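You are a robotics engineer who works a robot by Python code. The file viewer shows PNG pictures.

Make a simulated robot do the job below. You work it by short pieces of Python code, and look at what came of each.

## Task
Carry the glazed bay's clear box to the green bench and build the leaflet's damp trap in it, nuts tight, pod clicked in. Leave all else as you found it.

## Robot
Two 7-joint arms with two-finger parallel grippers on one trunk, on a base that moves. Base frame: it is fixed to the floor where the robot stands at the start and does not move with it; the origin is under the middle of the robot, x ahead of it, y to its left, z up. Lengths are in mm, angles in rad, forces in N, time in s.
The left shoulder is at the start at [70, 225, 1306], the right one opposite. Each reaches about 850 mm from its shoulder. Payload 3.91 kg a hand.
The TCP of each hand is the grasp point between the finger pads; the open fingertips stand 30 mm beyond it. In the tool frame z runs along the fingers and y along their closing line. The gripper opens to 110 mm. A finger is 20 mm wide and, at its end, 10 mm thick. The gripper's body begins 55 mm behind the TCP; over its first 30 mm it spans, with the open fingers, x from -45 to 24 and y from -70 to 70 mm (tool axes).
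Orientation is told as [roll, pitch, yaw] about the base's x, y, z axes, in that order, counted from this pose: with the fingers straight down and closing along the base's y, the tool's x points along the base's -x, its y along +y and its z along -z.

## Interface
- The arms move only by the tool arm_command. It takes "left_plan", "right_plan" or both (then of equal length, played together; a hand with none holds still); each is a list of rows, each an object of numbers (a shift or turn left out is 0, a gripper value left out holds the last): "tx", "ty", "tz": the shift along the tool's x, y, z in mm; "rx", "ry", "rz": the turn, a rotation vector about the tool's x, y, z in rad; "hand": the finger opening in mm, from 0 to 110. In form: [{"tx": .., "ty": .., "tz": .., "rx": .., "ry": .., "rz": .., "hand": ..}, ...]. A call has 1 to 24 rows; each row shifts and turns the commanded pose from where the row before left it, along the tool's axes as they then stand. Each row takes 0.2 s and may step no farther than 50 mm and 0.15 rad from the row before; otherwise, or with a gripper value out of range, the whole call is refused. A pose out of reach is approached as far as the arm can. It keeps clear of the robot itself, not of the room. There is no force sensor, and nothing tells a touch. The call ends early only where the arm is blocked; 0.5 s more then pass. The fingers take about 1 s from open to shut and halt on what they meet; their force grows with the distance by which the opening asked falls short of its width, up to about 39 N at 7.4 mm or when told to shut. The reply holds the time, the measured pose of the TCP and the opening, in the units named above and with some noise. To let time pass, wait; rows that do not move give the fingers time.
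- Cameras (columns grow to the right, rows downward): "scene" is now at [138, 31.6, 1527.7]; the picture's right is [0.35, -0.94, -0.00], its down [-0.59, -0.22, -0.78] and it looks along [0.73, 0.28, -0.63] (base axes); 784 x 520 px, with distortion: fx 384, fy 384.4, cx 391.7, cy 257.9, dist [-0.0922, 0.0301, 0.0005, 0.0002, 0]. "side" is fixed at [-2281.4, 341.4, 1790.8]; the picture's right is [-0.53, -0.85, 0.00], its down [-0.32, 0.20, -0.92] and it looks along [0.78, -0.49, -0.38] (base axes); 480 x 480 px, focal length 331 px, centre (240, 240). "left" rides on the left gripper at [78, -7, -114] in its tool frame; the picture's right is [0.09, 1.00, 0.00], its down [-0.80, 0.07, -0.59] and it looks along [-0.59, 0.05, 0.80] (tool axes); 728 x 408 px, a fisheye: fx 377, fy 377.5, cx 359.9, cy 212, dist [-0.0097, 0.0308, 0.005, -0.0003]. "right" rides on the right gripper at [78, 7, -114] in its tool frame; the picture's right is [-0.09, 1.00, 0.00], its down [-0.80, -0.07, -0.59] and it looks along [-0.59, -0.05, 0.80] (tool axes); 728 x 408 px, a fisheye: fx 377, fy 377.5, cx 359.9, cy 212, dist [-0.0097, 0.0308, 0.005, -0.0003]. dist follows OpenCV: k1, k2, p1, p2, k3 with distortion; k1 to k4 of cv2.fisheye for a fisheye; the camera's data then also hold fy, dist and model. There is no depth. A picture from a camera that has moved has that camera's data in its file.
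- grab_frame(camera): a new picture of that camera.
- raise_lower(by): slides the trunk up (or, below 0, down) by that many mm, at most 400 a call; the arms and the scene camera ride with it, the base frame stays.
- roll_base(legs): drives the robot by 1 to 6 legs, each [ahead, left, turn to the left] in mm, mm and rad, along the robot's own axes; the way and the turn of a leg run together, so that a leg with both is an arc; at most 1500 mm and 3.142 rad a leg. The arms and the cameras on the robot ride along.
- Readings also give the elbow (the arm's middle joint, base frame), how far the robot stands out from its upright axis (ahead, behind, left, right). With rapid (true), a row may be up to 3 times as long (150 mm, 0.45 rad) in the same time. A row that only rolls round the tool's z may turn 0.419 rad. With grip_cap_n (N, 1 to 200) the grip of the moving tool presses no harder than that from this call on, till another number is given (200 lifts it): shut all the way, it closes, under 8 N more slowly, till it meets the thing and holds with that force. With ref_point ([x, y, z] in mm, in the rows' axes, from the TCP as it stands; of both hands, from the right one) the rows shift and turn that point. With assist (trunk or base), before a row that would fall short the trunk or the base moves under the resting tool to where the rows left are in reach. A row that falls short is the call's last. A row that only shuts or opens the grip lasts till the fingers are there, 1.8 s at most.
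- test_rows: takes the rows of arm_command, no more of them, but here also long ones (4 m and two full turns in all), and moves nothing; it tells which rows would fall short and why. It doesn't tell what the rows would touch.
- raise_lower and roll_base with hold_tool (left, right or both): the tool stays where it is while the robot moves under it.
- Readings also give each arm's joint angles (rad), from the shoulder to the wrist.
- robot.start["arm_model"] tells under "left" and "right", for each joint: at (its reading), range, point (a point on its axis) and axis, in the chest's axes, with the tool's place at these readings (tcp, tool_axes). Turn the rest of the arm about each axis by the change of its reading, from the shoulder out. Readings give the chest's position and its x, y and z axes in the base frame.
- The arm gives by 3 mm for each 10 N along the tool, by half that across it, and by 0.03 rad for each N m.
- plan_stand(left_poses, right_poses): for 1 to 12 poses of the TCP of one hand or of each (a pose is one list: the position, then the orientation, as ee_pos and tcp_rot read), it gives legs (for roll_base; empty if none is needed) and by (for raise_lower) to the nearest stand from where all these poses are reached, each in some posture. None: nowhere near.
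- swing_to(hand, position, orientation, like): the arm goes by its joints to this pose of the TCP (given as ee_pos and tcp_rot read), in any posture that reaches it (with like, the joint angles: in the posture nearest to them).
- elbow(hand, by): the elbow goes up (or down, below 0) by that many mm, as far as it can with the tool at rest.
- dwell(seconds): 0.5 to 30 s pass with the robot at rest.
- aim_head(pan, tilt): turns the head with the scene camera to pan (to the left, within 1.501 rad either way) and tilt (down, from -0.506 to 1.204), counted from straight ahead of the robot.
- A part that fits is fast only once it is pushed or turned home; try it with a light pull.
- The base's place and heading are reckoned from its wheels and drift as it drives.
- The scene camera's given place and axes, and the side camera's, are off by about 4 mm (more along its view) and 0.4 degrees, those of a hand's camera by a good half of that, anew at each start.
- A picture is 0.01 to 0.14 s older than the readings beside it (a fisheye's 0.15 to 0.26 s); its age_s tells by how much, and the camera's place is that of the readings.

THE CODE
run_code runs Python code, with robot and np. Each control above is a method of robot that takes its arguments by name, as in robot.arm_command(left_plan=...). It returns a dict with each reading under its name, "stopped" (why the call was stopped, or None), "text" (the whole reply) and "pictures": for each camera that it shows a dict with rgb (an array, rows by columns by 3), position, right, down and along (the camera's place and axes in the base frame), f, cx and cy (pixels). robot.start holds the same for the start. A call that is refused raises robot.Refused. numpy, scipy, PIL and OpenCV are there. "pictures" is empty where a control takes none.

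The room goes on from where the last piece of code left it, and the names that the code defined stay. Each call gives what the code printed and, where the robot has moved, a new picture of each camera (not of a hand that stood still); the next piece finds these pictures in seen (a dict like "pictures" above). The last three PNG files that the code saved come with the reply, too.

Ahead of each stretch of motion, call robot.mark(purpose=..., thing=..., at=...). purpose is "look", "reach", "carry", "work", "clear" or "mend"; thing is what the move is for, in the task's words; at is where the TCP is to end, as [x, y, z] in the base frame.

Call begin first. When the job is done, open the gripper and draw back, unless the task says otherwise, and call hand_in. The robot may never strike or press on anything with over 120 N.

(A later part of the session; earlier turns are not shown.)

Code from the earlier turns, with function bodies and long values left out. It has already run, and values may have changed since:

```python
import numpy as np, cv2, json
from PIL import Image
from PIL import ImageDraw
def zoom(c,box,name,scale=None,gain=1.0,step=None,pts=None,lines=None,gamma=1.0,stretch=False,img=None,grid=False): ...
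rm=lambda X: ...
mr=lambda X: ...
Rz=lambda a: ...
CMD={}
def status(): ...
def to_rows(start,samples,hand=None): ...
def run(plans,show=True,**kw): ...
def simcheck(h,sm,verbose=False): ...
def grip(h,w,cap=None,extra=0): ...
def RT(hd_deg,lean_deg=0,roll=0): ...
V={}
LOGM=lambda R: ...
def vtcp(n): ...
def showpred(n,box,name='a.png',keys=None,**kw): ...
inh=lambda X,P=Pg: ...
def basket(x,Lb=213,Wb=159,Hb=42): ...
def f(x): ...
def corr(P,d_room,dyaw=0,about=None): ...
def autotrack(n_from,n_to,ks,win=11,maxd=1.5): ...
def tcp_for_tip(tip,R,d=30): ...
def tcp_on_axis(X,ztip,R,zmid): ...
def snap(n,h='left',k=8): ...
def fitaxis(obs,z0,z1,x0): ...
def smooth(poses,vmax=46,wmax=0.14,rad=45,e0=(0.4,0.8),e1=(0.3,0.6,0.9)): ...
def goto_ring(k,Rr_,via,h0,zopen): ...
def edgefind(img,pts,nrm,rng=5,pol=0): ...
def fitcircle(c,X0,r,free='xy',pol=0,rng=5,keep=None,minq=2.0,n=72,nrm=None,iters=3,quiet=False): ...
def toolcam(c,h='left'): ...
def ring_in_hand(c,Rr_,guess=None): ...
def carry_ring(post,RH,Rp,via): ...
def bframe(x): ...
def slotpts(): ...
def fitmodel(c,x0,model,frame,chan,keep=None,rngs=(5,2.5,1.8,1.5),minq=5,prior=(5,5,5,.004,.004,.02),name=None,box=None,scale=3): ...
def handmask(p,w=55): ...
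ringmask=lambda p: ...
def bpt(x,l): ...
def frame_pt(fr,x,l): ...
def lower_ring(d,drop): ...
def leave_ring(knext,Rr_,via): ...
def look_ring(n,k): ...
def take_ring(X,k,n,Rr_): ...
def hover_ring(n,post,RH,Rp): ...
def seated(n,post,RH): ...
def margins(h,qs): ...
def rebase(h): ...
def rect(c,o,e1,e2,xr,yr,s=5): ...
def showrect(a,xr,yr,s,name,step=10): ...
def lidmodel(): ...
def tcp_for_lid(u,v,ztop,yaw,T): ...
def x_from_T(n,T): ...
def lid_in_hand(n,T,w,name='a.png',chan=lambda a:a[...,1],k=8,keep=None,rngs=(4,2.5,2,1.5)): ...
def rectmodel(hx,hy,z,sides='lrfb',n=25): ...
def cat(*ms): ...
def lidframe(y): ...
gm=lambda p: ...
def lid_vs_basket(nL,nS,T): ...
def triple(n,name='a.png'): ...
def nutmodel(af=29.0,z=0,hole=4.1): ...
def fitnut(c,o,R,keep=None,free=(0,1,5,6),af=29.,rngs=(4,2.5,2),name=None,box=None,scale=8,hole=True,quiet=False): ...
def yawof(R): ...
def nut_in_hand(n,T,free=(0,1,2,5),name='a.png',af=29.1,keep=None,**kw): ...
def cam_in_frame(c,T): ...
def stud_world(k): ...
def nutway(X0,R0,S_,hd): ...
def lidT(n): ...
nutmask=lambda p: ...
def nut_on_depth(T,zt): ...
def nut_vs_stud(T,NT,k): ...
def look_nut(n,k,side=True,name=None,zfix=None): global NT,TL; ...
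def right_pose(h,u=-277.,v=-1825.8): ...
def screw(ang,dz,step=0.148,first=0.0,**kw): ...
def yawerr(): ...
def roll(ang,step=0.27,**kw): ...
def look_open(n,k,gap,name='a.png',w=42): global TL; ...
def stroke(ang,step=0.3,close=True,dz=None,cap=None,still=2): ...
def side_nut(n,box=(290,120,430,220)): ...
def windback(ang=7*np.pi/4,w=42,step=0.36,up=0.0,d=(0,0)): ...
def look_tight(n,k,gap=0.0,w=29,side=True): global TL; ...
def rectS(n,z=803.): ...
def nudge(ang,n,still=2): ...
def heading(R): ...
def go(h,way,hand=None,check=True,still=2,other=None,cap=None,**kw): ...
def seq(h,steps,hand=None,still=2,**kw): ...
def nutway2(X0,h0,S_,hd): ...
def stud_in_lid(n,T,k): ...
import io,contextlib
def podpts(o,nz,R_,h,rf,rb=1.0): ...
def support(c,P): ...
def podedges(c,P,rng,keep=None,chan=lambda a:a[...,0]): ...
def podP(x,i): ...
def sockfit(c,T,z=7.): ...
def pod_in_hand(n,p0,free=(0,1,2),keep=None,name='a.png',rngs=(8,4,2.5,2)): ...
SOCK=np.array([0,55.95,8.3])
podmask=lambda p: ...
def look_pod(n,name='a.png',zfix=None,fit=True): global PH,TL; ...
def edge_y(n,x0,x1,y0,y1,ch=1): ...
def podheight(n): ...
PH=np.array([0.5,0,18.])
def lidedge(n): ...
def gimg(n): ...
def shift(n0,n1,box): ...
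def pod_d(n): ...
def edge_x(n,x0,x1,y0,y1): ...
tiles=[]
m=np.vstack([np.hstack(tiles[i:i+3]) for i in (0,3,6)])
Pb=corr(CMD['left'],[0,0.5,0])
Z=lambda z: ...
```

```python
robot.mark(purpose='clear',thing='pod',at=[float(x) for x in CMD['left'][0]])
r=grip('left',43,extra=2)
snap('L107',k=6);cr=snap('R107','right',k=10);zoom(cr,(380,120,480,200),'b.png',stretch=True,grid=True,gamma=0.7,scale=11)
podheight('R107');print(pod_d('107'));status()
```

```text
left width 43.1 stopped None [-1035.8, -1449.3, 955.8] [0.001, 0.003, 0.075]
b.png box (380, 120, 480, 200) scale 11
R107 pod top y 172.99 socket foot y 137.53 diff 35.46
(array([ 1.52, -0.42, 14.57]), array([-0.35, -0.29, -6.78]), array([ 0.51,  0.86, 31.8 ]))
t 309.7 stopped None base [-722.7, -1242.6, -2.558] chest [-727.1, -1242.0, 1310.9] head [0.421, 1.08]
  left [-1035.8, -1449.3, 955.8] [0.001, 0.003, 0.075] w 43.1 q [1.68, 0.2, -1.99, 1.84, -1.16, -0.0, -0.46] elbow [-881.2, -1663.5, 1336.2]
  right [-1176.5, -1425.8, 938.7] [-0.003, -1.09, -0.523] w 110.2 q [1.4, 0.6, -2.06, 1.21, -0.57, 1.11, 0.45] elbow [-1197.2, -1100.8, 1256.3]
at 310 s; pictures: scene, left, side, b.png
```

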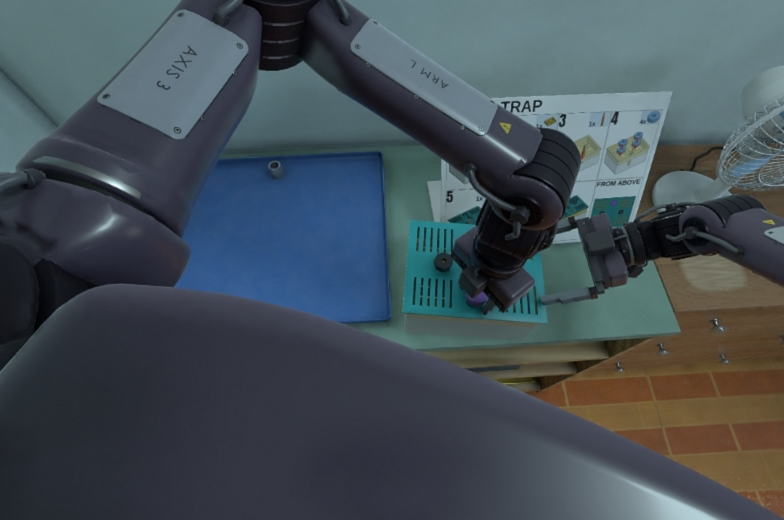

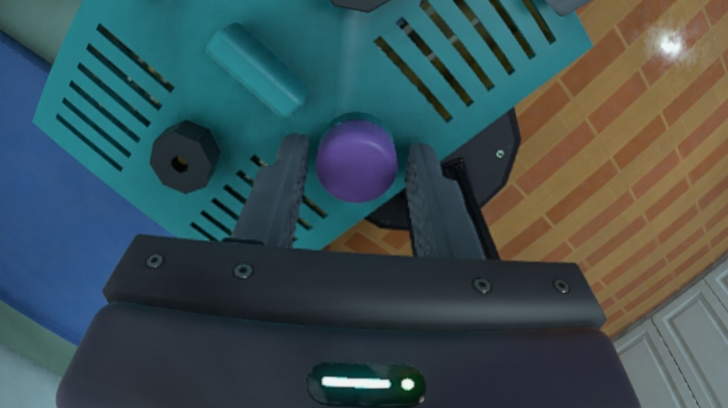

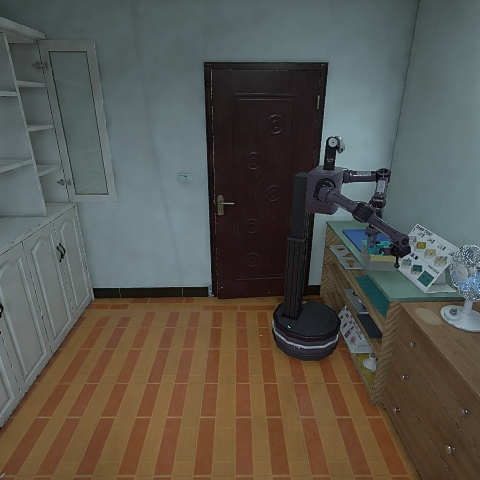

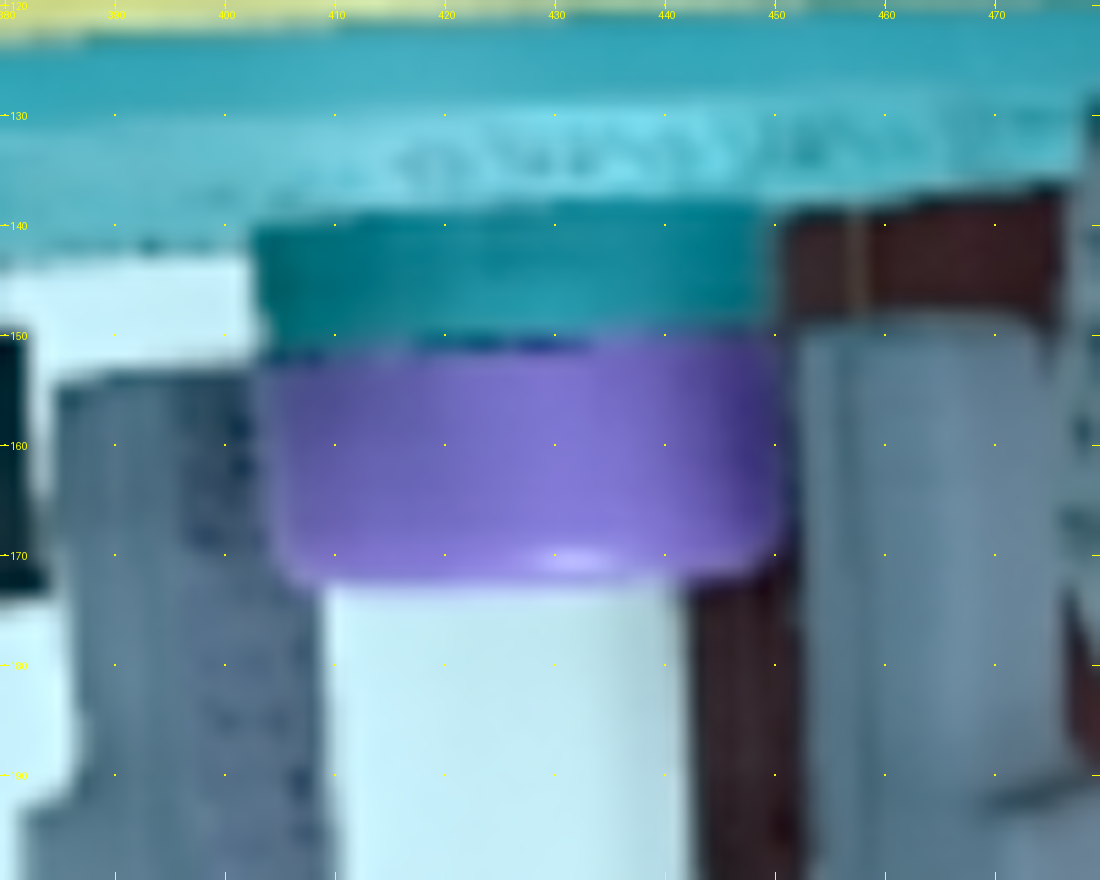

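```python
PL=CMD['left'];PR=CMD['right']
print(rm(PL[0]),rm(PR[0]))
wayL=[corr(PL,[0,0,45]),corr(PL,[25,15,85]),corr(PL,[75,45,115])]
smL=smooth([PL]+wayL)
print(len(smL),[np.round(rm(s[0])).tolist() for s in smL])
print(margins('left',simcheck('left',smL)))
wayR=[corr(PR,[-2,0,18]),(mr([-335,-1822,980]),RT(0,59)),(mr([-395,-1815,1000]),RT(0,55))]
smR=smooth([PR]+wayR)
print(len(smR),[np.round(rm(s[0])).tolist() for s in smR])
print(margins('right',simcheck('right',smR)))
print(np.round(LOGM(PR[1]@RT(0,55).T),3))
```

```text
[ -161.54 -1773.97   954.3 ] [ -294.49 -1825.8    936.11]
6 [[-162.0, -1774.0, 970.0], [-158.0, -1772.0, 1001.0], [-138.0, -1760.0, 1033.0], [-114.0, -1745.0, 1053.0], [-96.0, -1734.0, 1064.0], [-87.0, -1729.0, 1069.0]]
left sim end [1.89, 0.42, -1.77, 2.28, -1.33, 0.18, -0.22] miss 0.0 clear (134, 'bench', 26) elbow [ -824.52 -1699.35  1397.1 ]
[1.07 0.61 0.6  0.23 0.14 1.83 2.55]
5 [[-299.0, -1826.0, 952.0], [-325.0, -1823.0, 973.0], [-359.0, -1819.0, 988.0], [-383.0, -1816.0, 996.0], [-395.0, -1815.0, 1000.0]]
right sim end [1.66, 0.65, -2.27, 1.15, -0.68, 1.26, 0.36] miss 0.0 clear (79, 'leaf2', 23) elbow [-1205.35 -1084.86  1319.32]
[1.31 1.   0.29 1.11 0.78 0.75 2.54]
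[-0.06 -0.1   0.  ]
at 310 s; pictures: none, as the robot has not moved
```

```python
wayL=[corr(PL,[0,0,45]),corr(PL,[20,10,85]),corr(PL,[60,30,115])]
smL=smooth([PL]+wayL);print(margins('left',simcheck('left',smL)))
hv=[None,None]+[80]*(len(smL)-2)
rowsL=to_rows(PL,smL,hv);rowsR=to_rows(PR,smR)
n=max(len(rowsL),len(rowsR))
tL=robot.test_rows(left_plan=rowsL)['text'];tR=robot.test_rows(right_plan=rowsR)['text'];print(tL,tR)
assert 'every row' in tL and 'every row' in tR
robot.mark(purpose='clear',thing='damp trap',at=[float(x) for x in smL[-1][0]])
r=run({'left':(rowsL+[{'tx':0.0}]*2,smL),'right':(rowsR,smR)})
cl=snap('L108',k=6);cr=snap('R108','right',k=8);cs=snap('S108','scene',k=6)
zoom(cr,(200,40,600,280),'a.png',gamma=0.7,scale=3)
zoom(cs,(370,160,620,370),'b.png',gamma=0.75,scale=5)
```

```text
left sim end [1.89, 0.4, -1.78, 2.21, -1.33, 0.19, -0.28] miss 0.0 clear (133, 'bench', 26) elbow [ -828.87 -1696.13  1397.28]
[1.08 0.61 0.6  0.31 0.14 1.82 2.55]
every row is in reach every row is in reach
left err [-2.36 -2.02  0.6 ] [0.001, 0.002, -0.006]
right err [0.35 1.61 3.9 ] [-0.003, -0.003, 0.005]
["left joints allow a turn about the tool's z of: [2.793, -3.316]", "right joints allow a turn about the tool's z of: [3.142, -3.84]"]
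t 311.4 stopped None base [-722.7, -1242.6, -2.558] chest [-727.2, -1242.1, 1309.1] head [0.421, 1.08]
  left [-971.6, -1455.4, 1069.9] [0.001, 0.002, 0.075] w 79.9 q [2.01, 0.38, -1.88, 2.23, -1.21, 0.24, -0.24] elbow [-826.4, -1688.3, 1422.8]
  right [-1258.0, -1364.7, 1003.9] [-0.001, -0.964, -0.524] w 110.2 q [1.68, 0.67, -2.27, 1.18, -0.71, 1.25, 0.34] elbow [-1202.4, -1080.3, 1325.2]
a.png box (200, 40, 600, 280) scale 3
b.png box (370, 160, 620, 370) scale 5
at 311 s; pictures: scene, right, left, side, a.png, b.png
```

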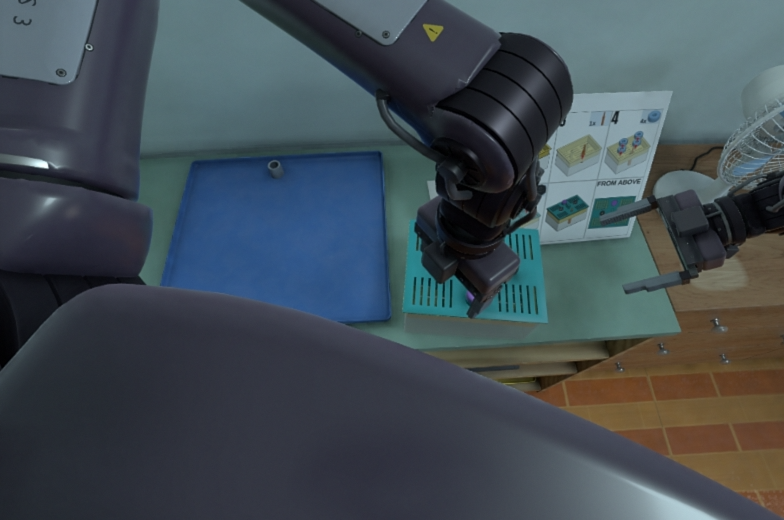

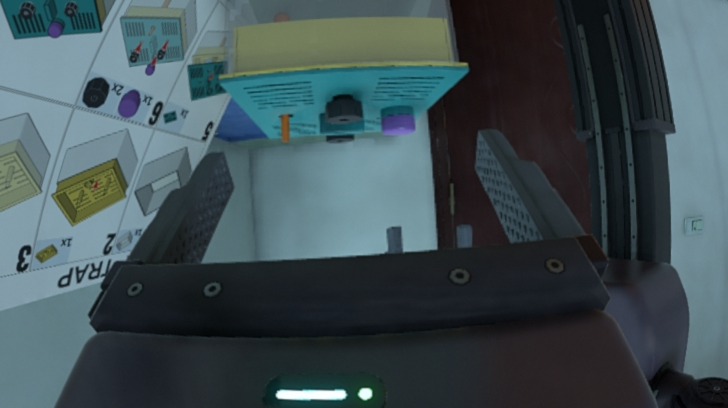

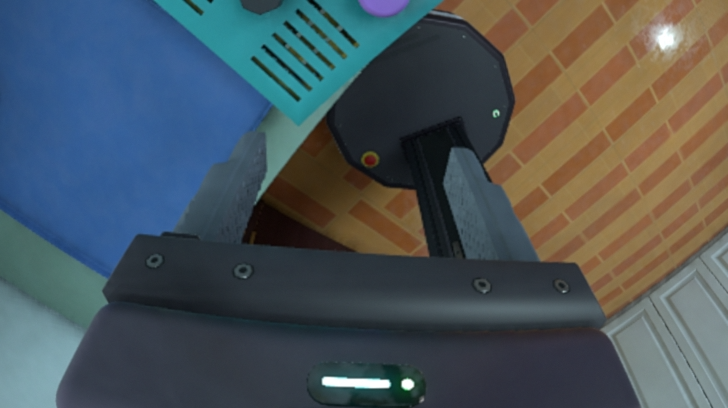

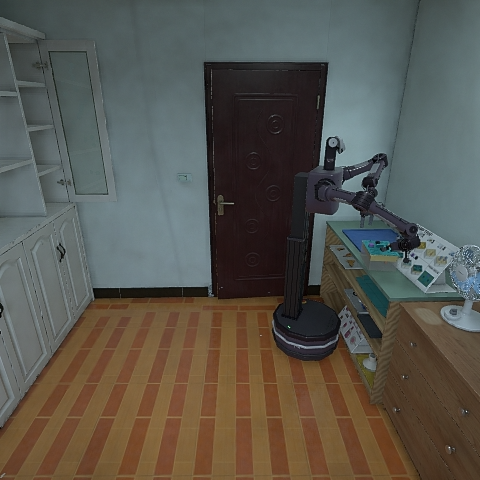

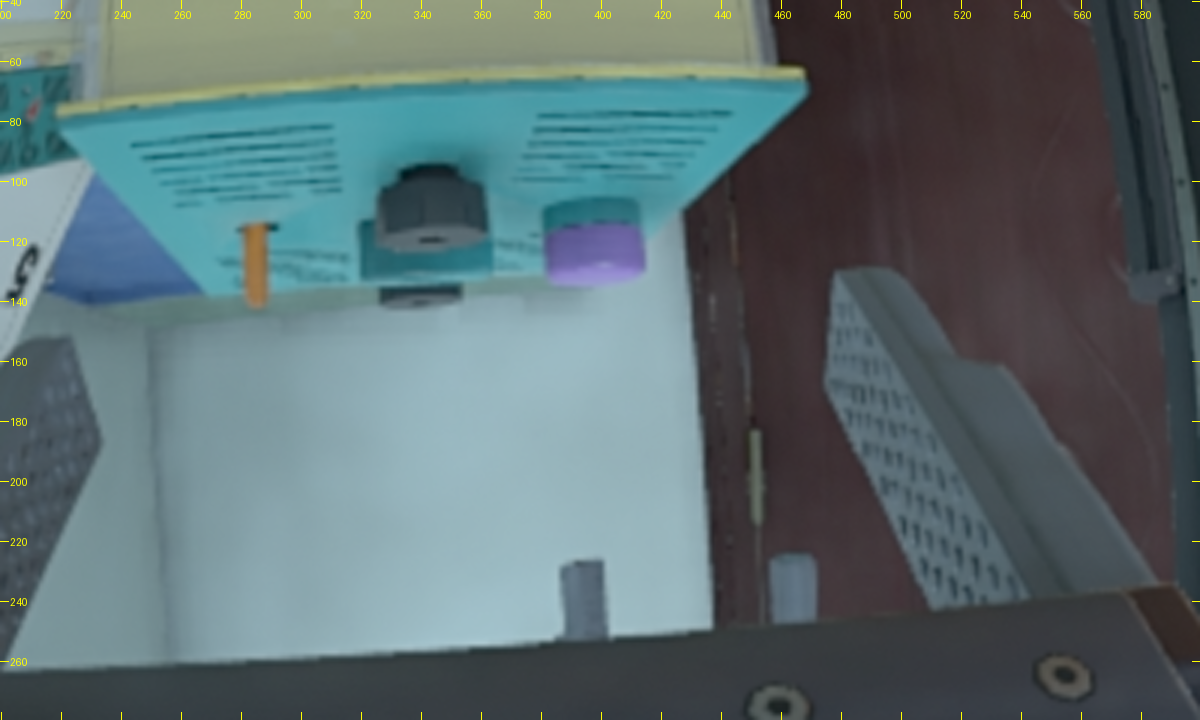

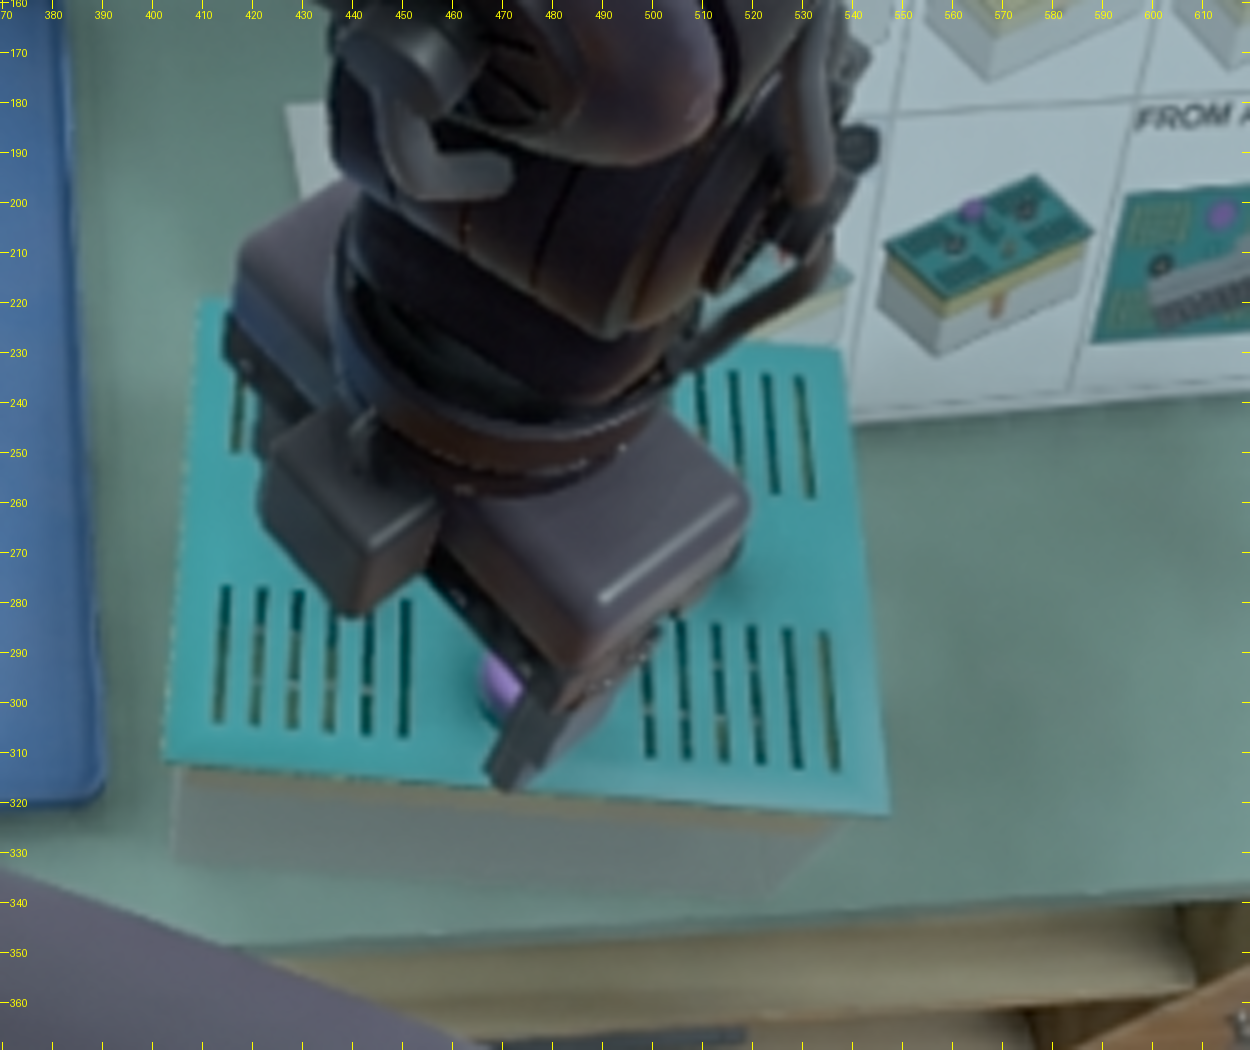

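Request:
hand_in()

```text
Handed in.
```

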